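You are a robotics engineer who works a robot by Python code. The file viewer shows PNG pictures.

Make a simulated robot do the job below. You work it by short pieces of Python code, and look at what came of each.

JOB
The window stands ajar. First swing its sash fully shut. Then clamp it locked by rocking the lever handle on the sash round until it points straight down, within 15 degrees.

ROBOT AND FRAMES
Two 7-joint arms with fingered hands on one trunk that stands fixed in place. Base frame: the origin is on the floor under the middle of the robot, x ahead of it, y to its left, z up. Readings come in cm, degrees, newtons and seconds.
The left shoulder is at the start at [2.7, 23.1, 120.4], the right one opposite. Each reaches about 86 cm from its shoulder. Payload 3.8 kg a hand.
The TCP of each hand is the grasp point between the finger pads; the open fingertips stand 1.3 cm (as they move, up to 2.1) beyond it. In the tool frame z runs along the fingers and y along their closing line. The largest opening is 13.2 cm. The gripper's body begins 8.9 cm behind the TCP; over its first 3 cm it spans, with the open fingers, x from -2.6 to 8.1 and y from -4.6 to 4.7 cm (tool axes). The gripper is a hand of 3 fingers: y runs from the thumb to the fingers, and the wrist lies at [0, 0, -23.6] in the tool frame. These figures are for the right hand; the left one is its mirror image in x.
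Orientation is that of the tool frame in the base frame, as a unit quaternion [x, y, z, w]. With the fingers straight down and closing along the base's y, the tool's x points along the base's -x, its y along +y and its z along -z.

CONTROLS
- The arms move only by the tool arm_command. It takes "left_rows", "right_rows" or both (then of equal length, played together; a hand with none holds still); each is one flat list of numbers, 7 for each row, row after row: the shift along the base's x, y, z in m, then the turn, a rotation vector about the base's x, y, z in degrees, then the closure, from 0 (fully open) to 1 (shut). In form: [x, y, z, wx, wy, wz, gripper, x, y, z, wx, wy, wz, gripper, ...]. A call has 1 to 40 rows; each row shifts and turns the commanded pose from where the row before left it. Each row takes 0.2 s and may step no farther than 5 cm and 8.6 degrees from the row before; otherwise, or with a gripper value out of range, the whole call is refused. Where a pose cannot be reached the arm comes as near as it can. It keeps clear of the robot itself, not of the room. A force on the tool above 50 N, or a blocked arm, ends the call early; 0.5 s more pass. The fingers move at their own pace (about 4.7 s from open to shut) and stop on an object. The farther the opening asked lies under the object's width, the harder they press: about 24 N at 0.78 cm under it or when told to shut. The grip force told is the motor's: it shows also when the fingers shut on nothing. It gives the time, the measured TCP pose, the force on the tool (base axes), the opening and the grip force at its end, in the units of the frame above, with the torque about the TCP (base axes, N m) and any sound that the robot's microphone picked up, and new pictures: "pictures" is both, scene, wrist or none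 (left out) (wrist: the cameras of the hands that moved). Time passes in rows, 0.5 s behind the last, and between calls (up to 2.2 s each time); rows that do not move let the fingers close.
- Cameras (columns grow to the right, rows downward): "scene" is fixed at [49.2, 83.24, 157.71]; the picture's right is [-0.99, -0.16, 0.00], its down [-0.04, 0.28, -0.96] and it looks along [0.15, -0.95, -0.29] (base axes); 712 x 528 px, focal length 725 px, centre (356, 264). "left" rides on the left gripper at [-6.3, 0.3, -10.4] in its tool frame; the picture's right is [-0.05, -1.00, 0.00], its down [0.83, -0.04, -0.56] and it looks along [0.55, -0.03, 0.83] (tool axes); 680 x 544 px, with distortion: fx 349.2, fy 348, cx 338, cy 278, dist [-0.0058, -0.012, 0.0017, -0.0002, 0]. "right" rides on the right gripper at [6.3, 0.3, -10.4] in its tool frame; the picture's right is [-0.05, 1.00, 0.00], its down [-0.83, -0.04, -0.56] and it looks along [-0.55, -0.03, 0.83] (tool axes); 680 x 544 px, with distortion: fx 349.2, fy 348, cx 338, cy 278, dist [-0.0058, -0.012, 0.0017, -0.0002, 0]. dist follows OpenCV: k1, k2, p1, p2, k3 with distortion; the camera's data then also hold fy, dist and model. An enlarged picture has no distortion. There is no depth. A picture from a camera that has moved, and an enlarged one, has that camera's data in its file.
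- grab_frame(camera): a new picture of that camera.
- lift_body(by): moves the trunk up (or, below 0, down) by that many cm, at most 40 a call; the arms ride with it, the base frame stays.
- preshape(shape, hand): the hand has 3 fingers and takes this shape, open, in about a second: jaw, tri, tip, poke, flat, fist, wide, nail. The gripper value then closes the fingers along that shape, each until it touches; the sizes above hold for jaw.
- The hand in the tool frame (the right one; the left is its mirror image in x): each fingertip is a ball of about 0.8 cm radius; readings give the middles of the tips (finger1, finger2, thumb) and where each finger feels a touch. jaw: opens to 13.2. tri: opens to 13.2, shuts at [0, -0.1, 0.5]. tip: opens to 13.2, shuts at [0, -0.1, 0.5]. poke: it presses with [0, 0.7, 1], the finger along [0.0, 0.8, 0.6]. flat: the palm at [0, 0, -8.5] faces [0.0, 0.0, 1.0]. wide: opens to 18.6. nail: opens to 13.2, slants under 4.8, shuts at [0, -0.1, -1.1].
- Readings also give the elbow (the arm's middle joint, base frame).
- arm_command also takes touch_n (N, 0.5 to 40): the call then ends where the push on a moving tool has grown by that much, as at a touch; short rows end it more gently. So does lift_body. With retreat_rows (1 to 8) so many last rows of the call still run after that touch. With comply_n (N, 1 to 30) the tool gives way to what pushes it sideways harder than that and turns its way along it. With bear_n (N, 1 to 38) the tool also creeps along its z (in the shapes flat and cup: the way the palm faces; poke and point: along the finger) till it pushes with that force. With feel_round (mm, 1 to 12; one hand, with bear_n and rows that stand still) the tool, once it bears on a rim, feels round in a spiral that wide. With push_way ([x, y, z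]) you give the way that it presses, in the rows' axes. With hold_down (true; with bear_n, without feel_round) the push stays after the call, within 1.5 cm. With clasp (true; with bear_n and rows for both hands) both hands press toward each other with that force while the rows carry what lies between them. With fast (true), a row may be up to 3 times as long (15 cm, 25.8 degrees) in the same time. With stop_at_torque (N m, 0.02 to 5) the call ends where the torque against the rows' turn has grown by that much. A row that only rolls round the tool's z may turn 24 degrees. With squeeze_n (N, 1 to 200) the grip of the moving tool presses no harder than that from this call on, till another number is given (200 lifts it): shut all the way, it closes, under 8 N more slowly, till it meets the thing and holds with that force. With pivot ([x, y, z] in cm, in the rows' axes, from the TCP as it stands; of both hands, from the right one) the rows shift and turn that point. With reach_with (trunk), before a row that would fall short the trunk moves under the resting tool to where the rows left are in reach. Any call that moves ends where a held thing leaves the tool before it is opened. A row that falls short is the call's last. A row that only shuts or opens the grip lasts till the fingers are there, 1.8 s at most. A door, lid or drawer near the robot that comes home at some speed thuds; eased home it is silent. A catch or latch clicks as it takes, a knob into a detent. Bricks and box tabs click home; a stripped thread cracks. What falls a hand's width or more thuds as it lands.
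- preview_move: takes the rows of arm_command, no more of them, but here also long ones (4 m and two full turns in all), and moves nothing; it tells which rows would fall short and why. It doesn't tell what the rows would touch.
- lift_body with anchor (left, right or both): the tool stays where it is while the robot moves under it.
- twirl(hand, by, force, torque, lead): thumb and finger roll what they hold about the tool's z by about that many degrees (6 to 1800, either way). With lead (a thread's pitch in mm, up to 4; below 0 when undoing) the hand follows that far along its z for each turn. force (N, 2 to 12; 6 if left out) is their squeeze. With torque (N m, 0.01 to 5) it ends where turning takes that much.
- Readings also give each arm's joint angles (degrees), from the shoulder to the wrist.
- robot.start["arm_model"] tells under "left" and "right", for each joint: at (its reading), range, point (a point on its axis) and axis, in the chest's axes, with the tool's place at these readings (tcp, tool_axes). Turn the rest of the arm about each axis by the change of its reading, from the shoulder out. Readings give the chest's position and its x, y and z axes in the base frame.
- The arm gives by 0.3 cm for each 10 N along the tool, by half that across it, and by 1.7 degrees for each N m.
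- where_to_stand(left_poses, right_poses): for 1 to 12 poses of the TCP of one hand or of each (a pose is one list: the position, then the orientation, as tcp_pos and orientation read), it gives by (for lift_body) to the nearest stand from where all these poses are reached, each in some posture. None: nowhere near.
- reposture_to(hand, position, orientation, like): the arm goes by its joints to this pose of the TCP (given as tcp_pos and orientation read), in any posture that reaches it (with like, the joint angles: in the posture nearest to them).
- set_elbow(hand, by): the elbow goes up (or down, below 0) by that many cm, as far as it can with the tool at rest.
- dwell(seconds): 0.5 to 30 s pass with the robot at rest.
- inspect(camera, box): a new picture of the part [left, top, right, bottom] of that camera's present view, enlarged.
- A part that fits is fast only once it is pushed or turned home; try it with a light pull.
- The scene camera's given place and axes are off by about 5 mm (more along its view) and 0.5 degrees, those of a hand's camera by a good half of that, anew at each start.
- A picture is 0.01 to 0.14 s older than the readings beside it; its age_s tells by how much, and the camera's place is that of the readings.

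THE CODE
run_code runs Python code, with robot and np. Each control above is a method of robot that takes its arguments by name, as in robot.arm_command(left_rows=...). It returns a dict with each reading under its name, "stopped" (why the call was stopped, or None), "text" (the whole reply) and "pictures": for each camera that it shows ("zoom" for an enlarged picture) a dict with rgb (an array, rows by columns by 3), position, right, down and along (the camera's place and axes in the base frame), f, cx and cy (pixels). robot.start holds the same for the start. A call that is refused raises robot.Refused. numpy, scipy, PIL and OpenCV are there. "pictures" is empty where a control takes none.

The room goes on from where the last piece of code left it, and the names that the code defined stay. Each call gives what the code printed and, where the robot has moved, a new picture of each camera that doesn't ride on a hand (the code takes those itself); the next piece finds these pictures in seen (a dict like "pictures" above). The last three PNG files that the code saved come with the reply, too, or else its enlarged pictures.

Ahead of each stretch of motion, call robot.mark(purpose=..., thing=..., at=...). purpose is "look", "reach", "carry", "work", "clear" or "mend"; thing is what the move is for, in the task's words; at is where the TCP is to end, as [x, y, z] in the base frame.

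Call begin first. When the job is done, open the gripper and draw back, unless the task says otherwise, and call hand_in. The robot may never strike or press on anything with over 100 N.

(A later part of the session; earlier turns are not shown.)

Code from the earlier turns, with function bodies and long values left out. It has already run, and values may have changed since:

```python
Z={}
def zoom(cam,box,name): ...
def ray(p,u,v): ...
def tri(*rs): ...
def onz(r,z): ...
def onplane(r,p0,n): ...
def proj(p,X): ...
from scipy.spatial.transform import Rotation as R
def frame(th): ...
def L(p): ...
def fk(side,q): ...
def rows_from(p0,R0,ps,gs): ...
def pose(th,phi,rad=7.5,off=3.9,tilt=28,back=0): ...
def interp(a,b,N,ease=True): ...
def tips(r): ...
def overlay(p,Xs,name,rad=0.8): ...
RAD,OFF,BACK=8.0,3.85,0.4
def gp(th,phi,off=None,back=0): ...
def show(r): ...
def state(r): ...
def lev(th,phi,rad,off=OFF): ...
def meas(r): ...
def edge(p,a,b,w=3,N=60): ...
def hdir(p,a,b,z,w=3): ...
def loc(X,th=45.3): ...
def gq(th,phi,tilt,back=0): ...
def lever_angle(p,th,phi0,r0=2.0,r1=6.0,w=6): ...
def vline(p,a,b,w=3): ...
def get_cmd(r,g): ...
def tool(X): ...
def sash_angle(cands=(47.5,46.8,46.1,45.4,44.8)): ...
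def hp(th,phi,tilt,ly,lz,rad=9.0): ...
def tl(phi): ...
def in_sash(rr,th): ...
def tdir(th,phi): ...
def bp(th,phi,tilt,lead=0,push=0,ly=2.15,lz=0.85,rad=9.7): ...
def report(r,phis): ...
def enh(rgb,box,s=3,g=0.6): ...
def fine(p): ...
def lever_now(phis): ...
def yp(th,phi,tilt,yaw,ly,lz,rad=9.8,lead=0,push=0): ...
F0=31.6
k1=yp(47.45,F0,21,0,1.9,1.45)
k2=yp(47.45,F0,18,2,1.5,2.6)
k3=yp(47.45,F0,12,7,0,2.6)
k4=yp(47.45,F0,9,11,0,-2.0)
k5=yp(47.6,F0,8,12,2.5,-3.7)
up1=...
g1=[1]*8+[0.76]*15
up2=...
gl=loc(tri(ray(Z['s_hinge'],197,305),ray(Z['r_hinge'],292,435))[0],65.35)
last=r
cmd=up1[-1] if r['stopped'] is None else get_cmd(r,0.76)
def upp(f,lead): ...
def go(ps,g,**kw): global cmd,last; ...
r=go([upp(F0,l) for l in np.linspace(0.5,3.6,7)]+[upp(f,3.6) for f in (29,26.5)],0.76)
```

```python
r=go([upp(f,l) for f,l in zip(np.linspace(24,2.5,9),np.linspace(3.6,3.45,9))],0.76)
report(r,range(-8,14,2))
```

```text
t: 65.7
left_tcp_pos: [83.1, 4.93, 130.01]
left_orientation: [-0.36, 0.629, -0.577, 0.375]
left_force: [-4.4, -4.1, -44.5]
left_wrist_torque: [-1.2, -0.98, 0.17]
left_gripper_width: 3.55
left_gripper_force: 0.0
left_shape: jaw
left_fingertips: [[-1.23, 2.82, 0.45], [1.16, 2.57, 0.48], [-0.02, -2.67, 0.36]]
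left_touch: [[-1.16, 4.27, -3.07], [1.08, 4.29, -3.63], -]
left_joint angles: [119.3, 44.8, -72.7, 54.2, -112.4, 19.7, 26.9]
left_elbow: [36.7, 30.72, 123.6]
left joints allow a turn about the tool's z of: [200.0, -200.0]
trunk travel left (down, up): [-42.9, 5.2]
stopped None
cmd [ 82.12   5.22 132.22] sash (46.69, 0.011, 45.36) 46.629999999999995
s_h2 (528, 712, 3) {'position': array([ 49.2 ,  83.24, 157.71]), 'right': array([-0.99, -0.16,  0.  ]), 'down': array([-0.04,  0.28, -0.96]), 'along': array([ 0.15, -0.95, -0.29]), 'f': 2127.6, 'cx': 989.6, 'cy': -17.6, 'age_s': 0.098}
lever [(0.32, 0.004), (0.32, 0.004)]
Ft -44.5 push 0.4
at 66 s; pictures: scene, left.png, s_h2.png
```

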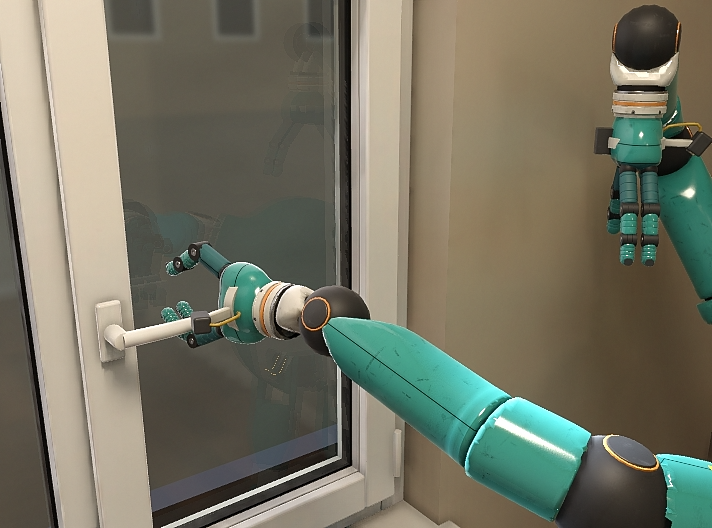

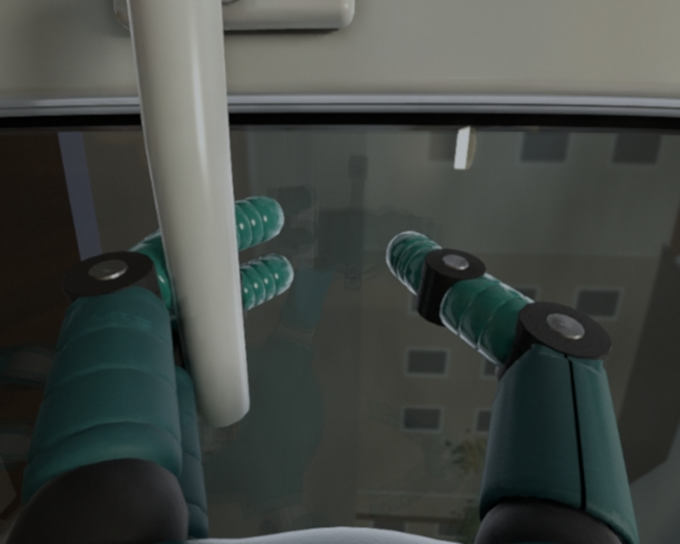

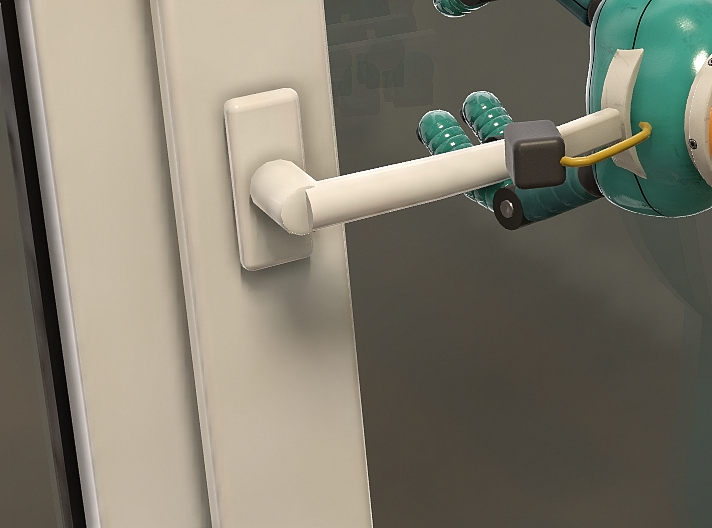

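```python
def dn(th,f,lead=0,push=0,ly=3.55,lz=-1.1,rad=10.2):
    return yp(th,f,10+10*min(f,75)/75,13*max(0,1-f/70),ly,lz,rad=rad,lead=lead,push=push)
test=[dn(46.6,0),dn(45.3,0,0.5,1.2),dn(45.3,0,1.5,1.8)]+[dn(45.3,f,4.0,0.8) for f in range(0,91,10)]
pv=robot.preview_move(left_rows=rows_from(cmd[0],cmd[1],test,[1]*len(test)))['text'];print(pv)
m1=yp(46.9,0.3,4,15,2.9,-3.7)
m2=yp(46.9,0.3,5,14,0,-2.2)
m3=yp(46.9,0.3,6,14,0,2.7,rad=10)
m4=dn(46.9,0.3,ly=3.6,lz=2.5)
ps=interp(cmd,m1,5,ease=False)+interp(m1,m2,3,ease=False)+interp(m2,m3,4,ease=False)+interp(m3,m4,7,ease=False)
robot.mark(purpose='reach',thing='lever handle',at=[float(v) for v in m4[0]])
r=go(ps,[0.76]*12+[1]*7)
report(r,range(-4,6,2))
```

```text
every row is in reach
left fingertips at the last pose, as now bent (base frame): [[91.4, 14.1, 118.0], [91.4, 14.0, 115.6], [89.1, 9.3, 116.6]]
t: 70.0
left_tcp_pos: [77.42, 7.51, 130.78]
left_orientation: [-0.37, 0.668, -0.551, 0.336]
left_force: [0.1, 0.2, -0.7]
left_wrist_torque: [-0.03, 0.0, -0.04]
left_gripper_width: 0.02
left_gripper_force: 0.2
left_shape: jaw
left_fingertips: [[-1.19, 1.25, 0.46], [1.1, 1.36, 0.49], [0.03, -0.48, 0.4]]
left_joint angles: [119.9, 55.3, -70.6, 68.9, -104.5, 30.0, 23.9]
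left_elbow: [34.28, 35.99, 125.61]
left joints allow a turn about the tool's z of: [200.0, -190.0]
trunk travel left (down, up): [-42.9, 5.2]
stopped None
cmd [ 77.35   7.52 130.88] sash (46.78, 0.011, 45.37) 46.71
s_h2 (528, 712, 3) {'position': array([ 49.2 ,  83.24, 157.71]), 'right': array([-0.99, -0.16,  0.  ]), 'down': array([-0.04,  0.28, -0.96]), 'along': array([ 0.15, -0.95, -0.29]), 'f': 2127.6, 'cx': 989.6, 'cy': -17.6, 'age_s': 0.087}
lever [(0.32, 0.004), (0.32, 0.005)]
Ft -0.7 push 0.1
at 70 s; pictures: scene, left.png, s_h2.png
```

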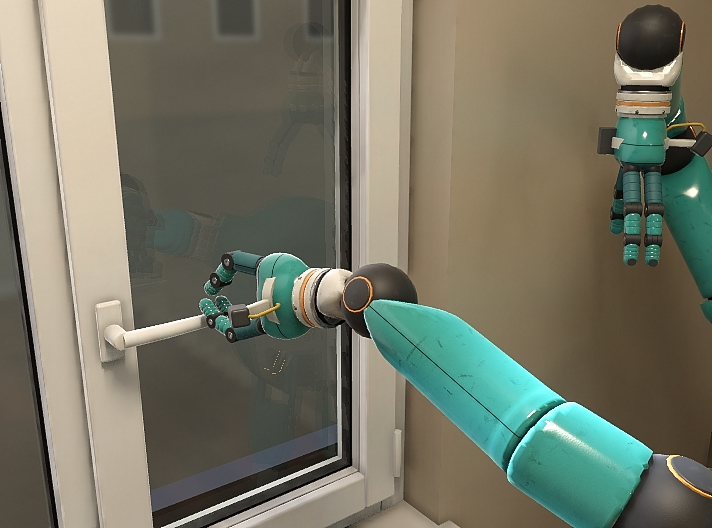

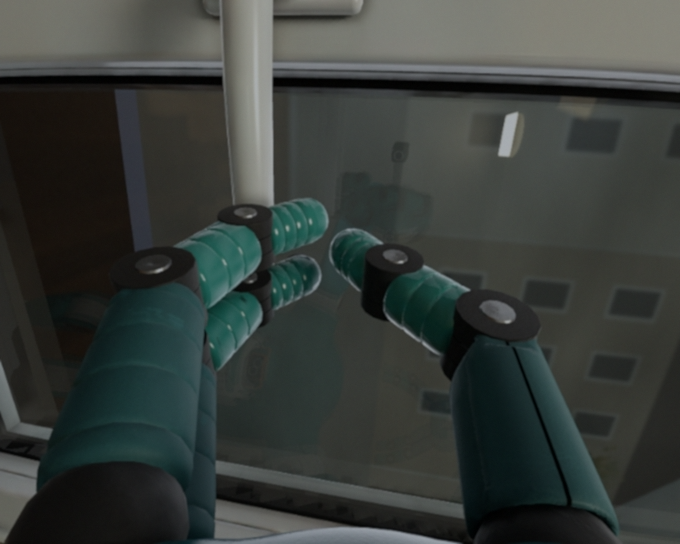

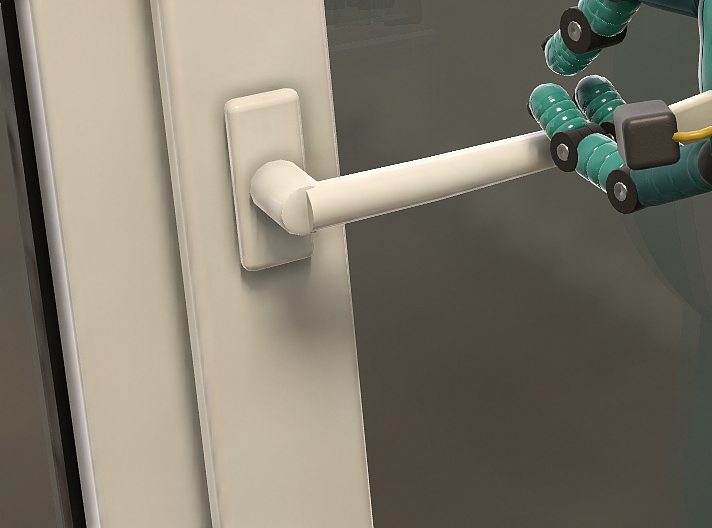

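```python
LY,LZ=4.1,-1.2
def dn(th,f,lead=0,push=0,ly=None,lz=None,rad=10.2):
    return yp(th,f,10+10*min(f,75)/75,13*max(0,1-f/70),LY if ly is None else ly,LZ if lz is None else lz,rad=rad,lead=lead,push=push)
a1=dn(46.7,0.3,ly=4.4,lz=0.8);a2=dn(46.7,0.3,ly=4.4,lz=-1.2);a3=dn(45.5,0.3,lead=0.1);a4=dn(45.3,0.3,lead=1.2,push=0.7)
ps=interp(cmd,a1,3,ease=False)+interp(a1,a2,4,ease=False)+interp(a2,a3,4,ease=False)+interp(a3,a4,5,ease=False)
robot.mark(purpose='work',thing='sash',at=[float(v) for v in dn(45.3,0.3)[0]])
r=go(ps,1)
report(r,range(-4,10,2))
```

```text
t: 73.7
left_tcp_pos: [81.45, 4.84, 130.52]
left_orientation: [-0.363, 0.673, -0.556, 0.326]
left_force: [-3.4, 6.1, 15.7]
left_wrist_torque: [0.28, 0.48, -0.1]
left_gripper_width: 0.0
left_gripper_force: 2.6
left_shape: jaw
left_fingertips: [[-1.21, 0.27, 0.37], [1.23, 0.01, 0.36], [-0.03, -0.63, 0.35]]
left_touch: [[-1.1, 3.36, -1.35], [1.22, 3.29, -2.03], -]
left_joint angles: [119.8, 43.2, -66.3, 48.5, -90.9, 30.0, 2.4]
left_elbow: [36.92, 29.91, 124.38]
left joints allow a turn about the tool's z of: [170.0, -170.0]
trunk travel left (down, up): [-42.9, 5.2]
stopped None
cmd [ 81.81   4.53 129.53] sash (45.42, 0.035, 45.41) 45.31
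s_h2 (528, 712, 3) {'position': array([ 49.2 ,  83.24, 157.71]), 'right': array([-0.99, -0.16,  0.  ]), 'down': array([-0.04,  0.28, -0.96]), 'along': array([ 0.15, -0.95, -0.29]), 'f': 2127.6, 'cx': 989.6, 'cy': -17.6, 'age_s': 0.078}
lever [(0.31, 0.004), (0.32, 0.004)]
Ft 15.7 push 6.7
at 74 s; pictures: scene, left.png, s_h2.png
```

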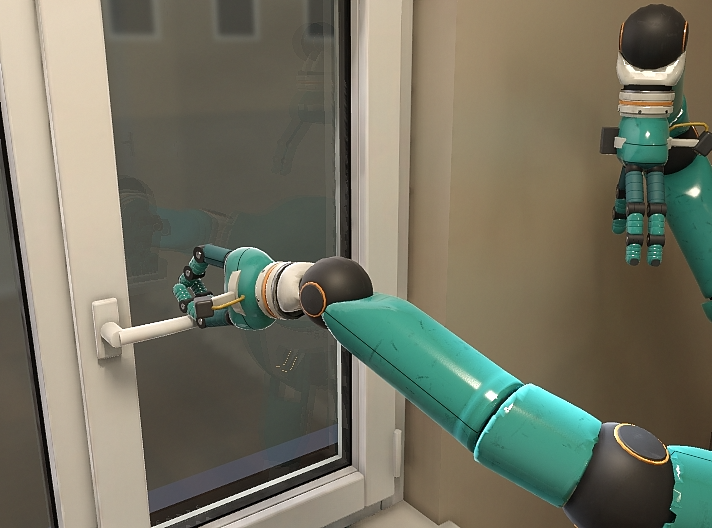

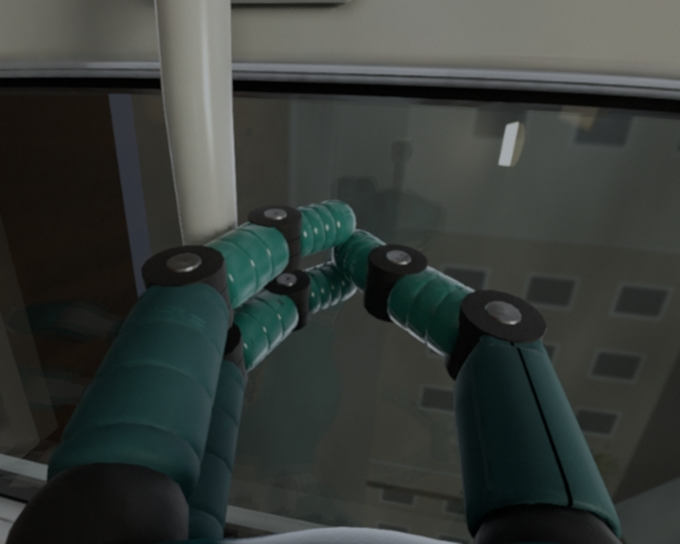

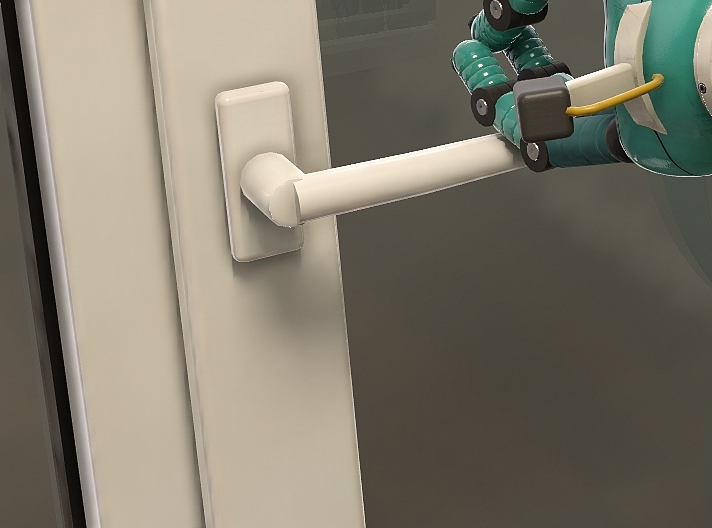

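```python
Z['shut0']=Z['s_h2']
robot.mark(purpose='work',thing='lever handle',at=[float(v) for v in dn(45.3,90)[0]])
ps=[dn(45.3,0.3,1.8,0.7),dn(45.3,1,2.3,0.7)]+[dn(45.3,f,2.3+0.8*min(f/30,1),0.7-0.15*f/42) for f in np.linspace(4,42,12)]
r=go(ps,1)
report(r,range(28,56,2))
```

```text
t: 77.2
left_tcp_pos: [82.29, 4.86, 122.32]
left_orientation: [-0.107, 0.747, -0.405, 0.516]
left_force: [-31.2, -7.9, 14.1]
left_wrist_torque: [0.23, 0.8, 0.95]
left_gripper_width: 0.3
left_gripper_force: 3.1
left_shape: jaw
left_fingertips: [[-1.17, -0.26, 0.22], [1.2, -0.22, 0.11], [0.04, -0.99, 0.27]]
left_touch: [[-1.21, 3.11, -1.96], [1.08, 3.34, -2.01], -]
left_joint angles: [114.8, 45.6, -77.1, 56.2, -102.8, 16.4, -21.3]
left_elbow: [37.01, 31.75, 121.15]
left joints allow a turn about the tool's z of: [150.0, -250.0]
trunk travel left (down, up): [-42.9, 5.2]
stopped None
cmd [ 83.4    5.78 120.65] sash (45.31, 0.045, 45.22) 45.39
s_h2 (528, 712, 3) {'position': array([ 49.2 ,  83.24, 157.71]), 'right': array([-0.99, -0.16,  0.  ]), 'down': array([-0.04,  0.28, -0.96]), 'along': array([ 0.15, -0.95, -0.29]), 'f': 2127.6, 'cx': 989.6, 'cy': -17.6, 'age_s': 0.103}
lever [(46.11, 0.002), (46.1, 0.002)]
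Ft 29.6 push 16.7
at 77 s; pictures: scene, left.png, s_h2.png
```

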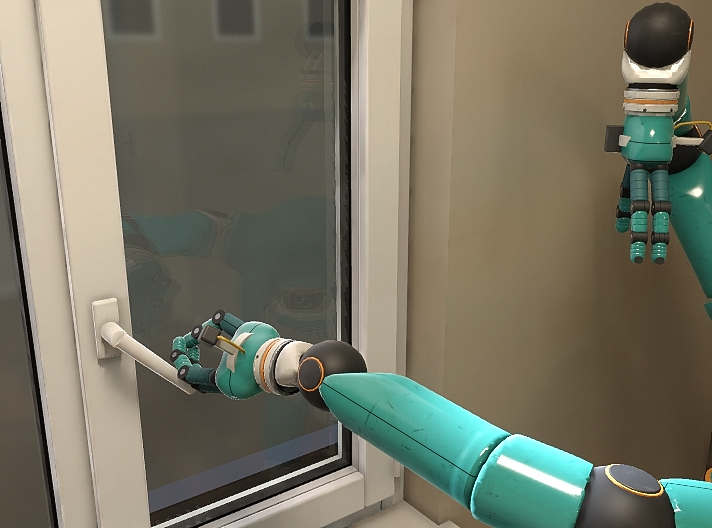

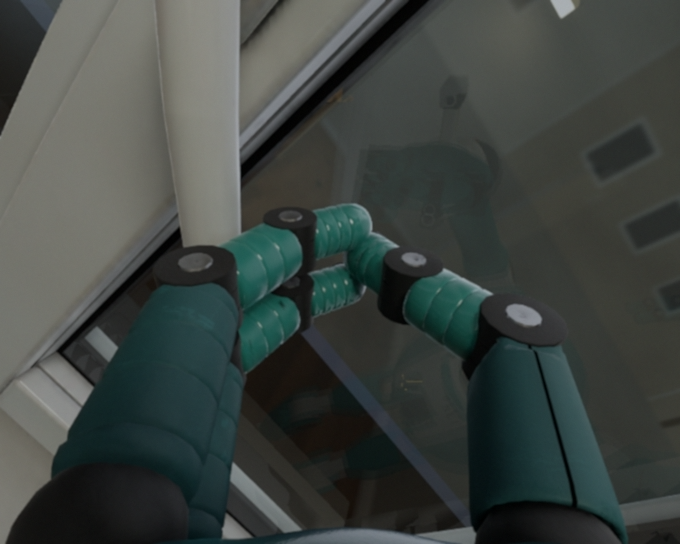

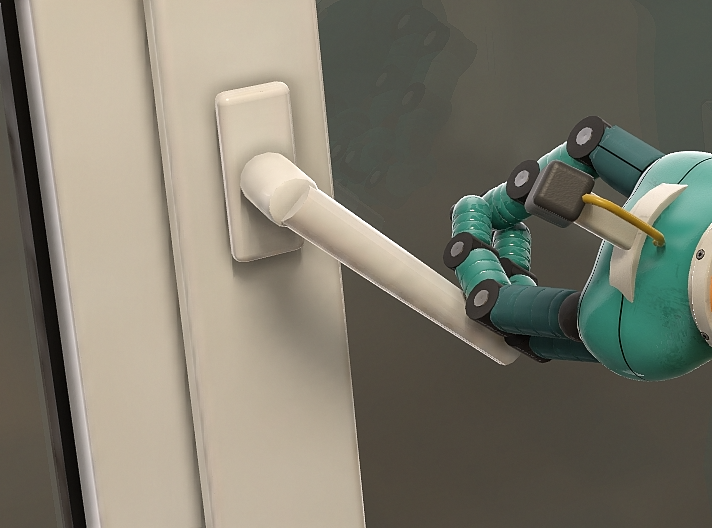

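```python
fs_=np.linspace(49,86,11)
ps=[dn(45.3,f,np.interp(f,[46,86],[2.4,1.9]),np.interp(f,[46,86],[0.55,0.1])) for f in fs_]
r=go(ps,1)
report(r,range(70,96,2))
```

```text
t: 79.9
left_tcp_pos: [86.64, 8.53, 117.68]
left_orientation: [0.139, 0.699, -0.162, 0.683]
left_force: [-24.5, -15.3, 0.6]
left_wrist_torque: [-0.08, 0.05, 1.02]
left_gripper_width: 0.22
left_gripper_force: 2.9
left_shape: jaw
left_fingertips: [[-1.17, -0.26, 0.22], [1.23, -0.15, 0.01], [0.04, -0.99, 0.27]]
left_touch: [[-1.23, 3.24, -2.23], [1.1, 3.29, -2.08], -]
left_joint angles: [105.1, 40.4, -69.4, 47.3, -136.4, 7.1, -42.6]
left_elbow: [38.19, 30.25, 115.79]
left joints allow a turn about the tool's z of: [160.0, -320.0]
trunk travel left (down, up): [-42.9, 5.2]
stopped None
cmd [ 87.17   9.83 116.88] sash (45.54, 0.033, 45.43) 45.410000000000004
s_h2 (528, 712, 3) {'position': array([ 49.2 ,  83.24, 157.71]), 'right': array([-0.99, -0.16,  0.  ]), 'down': array([-0.04,  0.28, -0.96]), 'along': array([ 0.15, -0.95, -0.29]), 'f': 2127.6, 'cx': 989.6, 'cy': -17.6, 'age_s': 0.096}
lever [(88.73, 0.006), (85.23, 0.025)]
Ft 28.1 push 6.7
at 80 s; pictures: scene, left.png, s_h2.png
```

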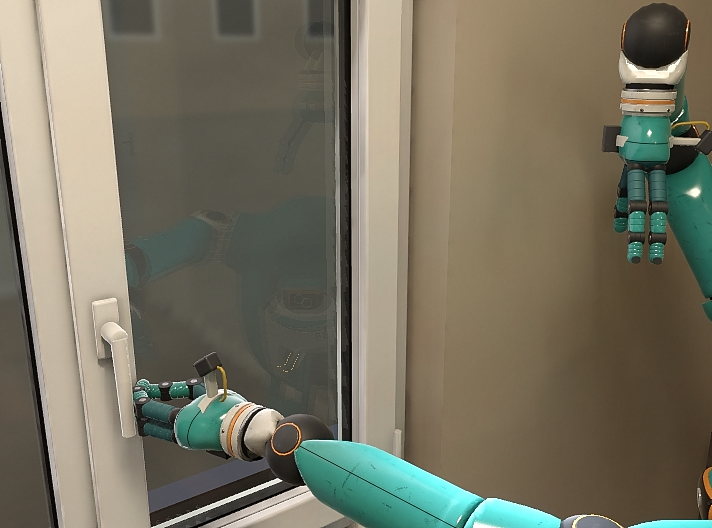

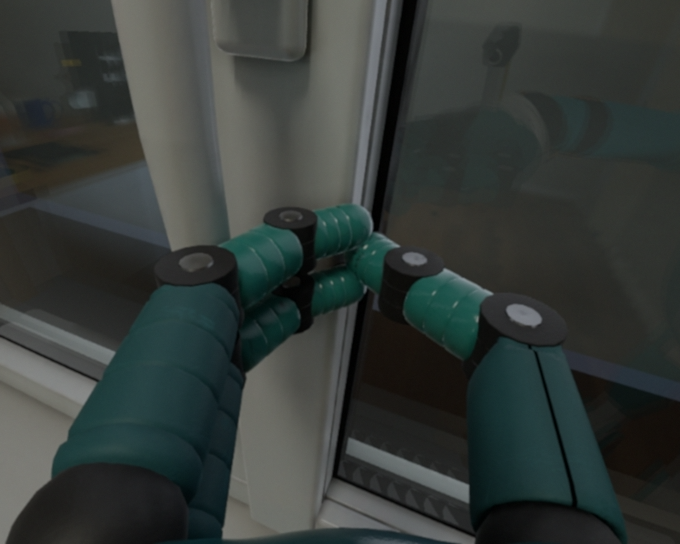

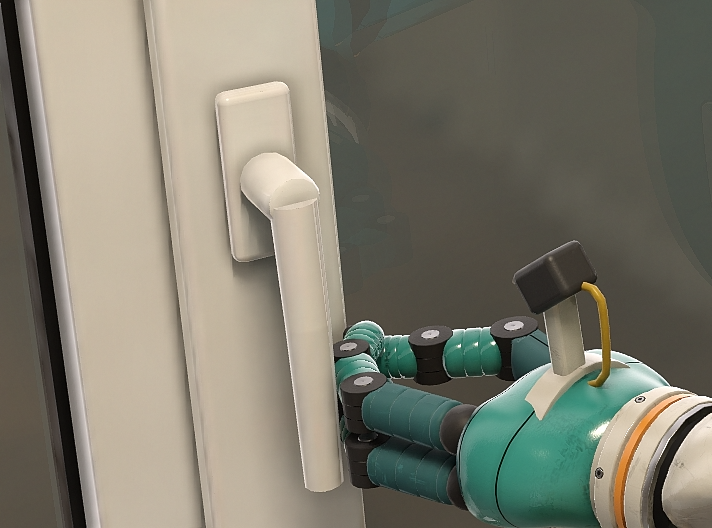

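```python
e1=dn(45.3,88,lead=-0.5,push=-0.1)
e2=dn(45.3,88,lead=-0.7,lz=19)
ps=interp(cmd,e1,3,ease=False)+interp(e1,e2,14)
gs=[1]*8+[0]*9
print(robot.preview_move(left_rows=rows_from(cmd[0],cmd[1],ps,gs))['text'])
robot.mark(purpose='clear',thing='lever handle',at=[float(v) for v in e2[0]])
r=go(ps,gs)
report(r,range(82,96,2))
print(lever_angle(Z['s_h2'],45.3,89,2,11))
for k in ('shut0','s_h2'):print(k,edge(Z[k],(316,10),(326,130),3,N=120)[:,0].mean())
zoom('right',[150,60,560,420],'r_end');
```

```text
every row is in reach
left fingertips at the last pose, as now bent (base frame): [[67.4, 16.4, 118.2], [67.2, 16.5, 115.8], [67.0, 15.7, 117.0]]
t: 83.8
left_tcp_pos: [67.31, 16.74, 117.01]
left_orientation: [0.154, 0.694, -0.152, 0.687]
left_force: [0.1, -0.1, 0.3]
left_wrist_torque: [0.01, 0.01, 0.04]
left_gripper_width: 13.14
left_gripper_force: 0.0
left_shape: jaw
left_fingertips: [[-1.24, 7.45, 0.53], [1.15, 7.41, 0.53], [-0.04, -7.45, 0.4]]
left_joint angles: [70.7, 68.2, -34.5, 111.2, -156.0, 34.3, -32.1]
left_elbow: [26.84, 48.53, 108.81]
left joints allow a turn about the tool's z of: [150.0, -310.0]
trunk travel left (down, up): [-42.9, 5.2]
stopped None
cmd [ 67.17  16.75 117.14] sash (45.35, 0.025, 45.3) 45.35000000000001
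s_h2 (528, 712, 3) {'position': array([ 49.2 ,  83.24, 157.71]), 'right': array([-0.99, -0.16,  0.  ]), 'down': array([-0.04,  0.28, -0.96]), 'along': array([ 0.15, -0.95, -0.29]), 'f': 2127.6, 'cx': 989.6, 'cy': -17.6, 'age_s': 0.103}
lever [(85.32, 0.019), (86.54, 0.023)]
Ft 0.0 push -0.1
(88.95, 0.046)
shut0 321.6527374716504
s_h2 321.6651942936285
r_end (545, 680, 3) {'position': array([ 23.01,  -7.47, 145.53]), 'right': array([0.05, 1.  , 0.  ]), 'down': array([ 0.83, -0.05,  0.56]), 'along': array([ 0.56, -0.03, -0.83]), 'f': 520.6, 'cx': 313.6, 'cy': 331.9, 'age_s': 0.087}
at 84 s; pictures: scene, left.png, s_h2.png, r_end.png
```

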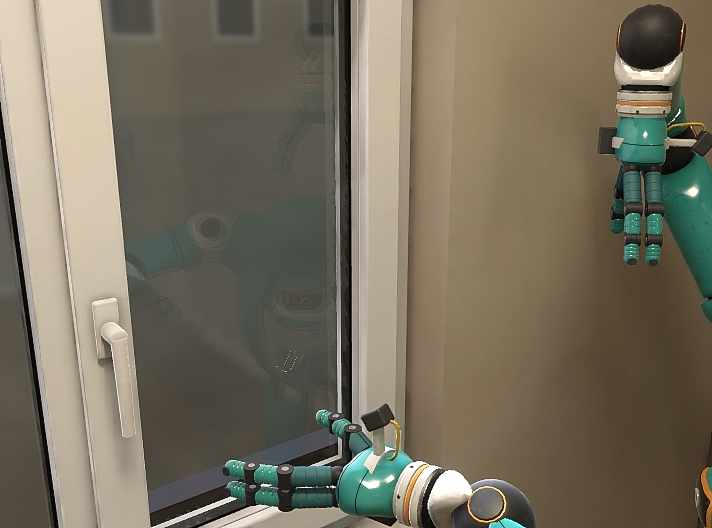

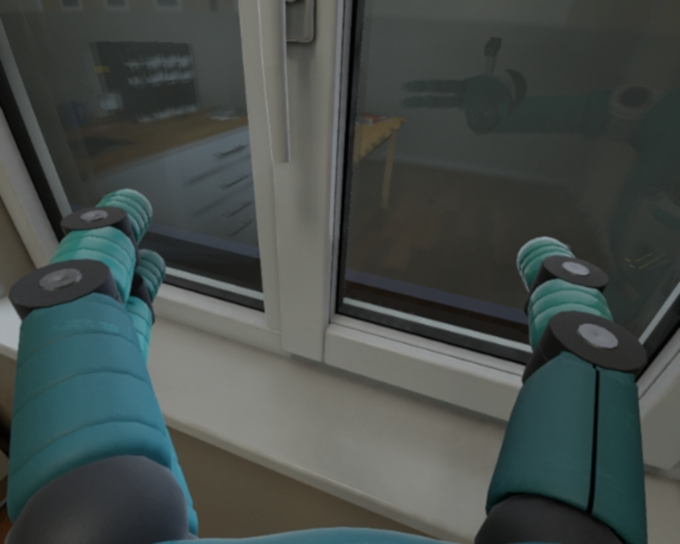

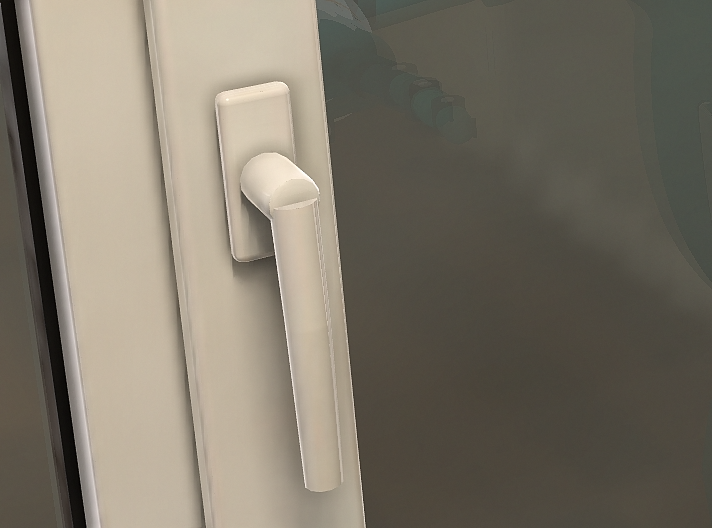

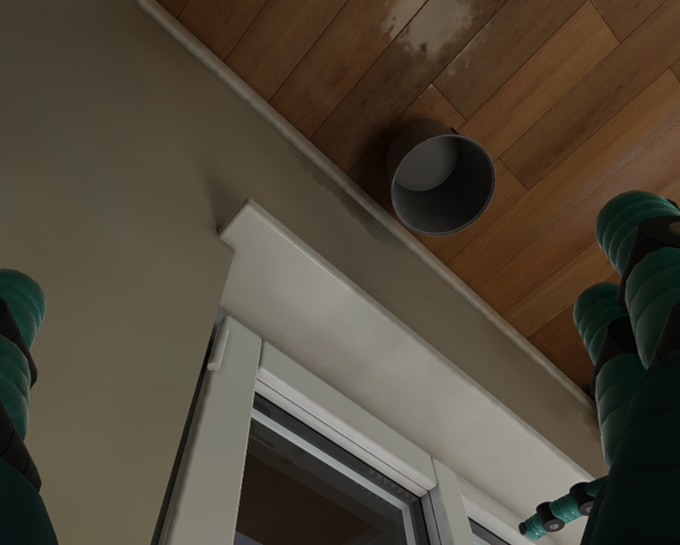

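Request:
hand_in()

```text
Handed in.
```

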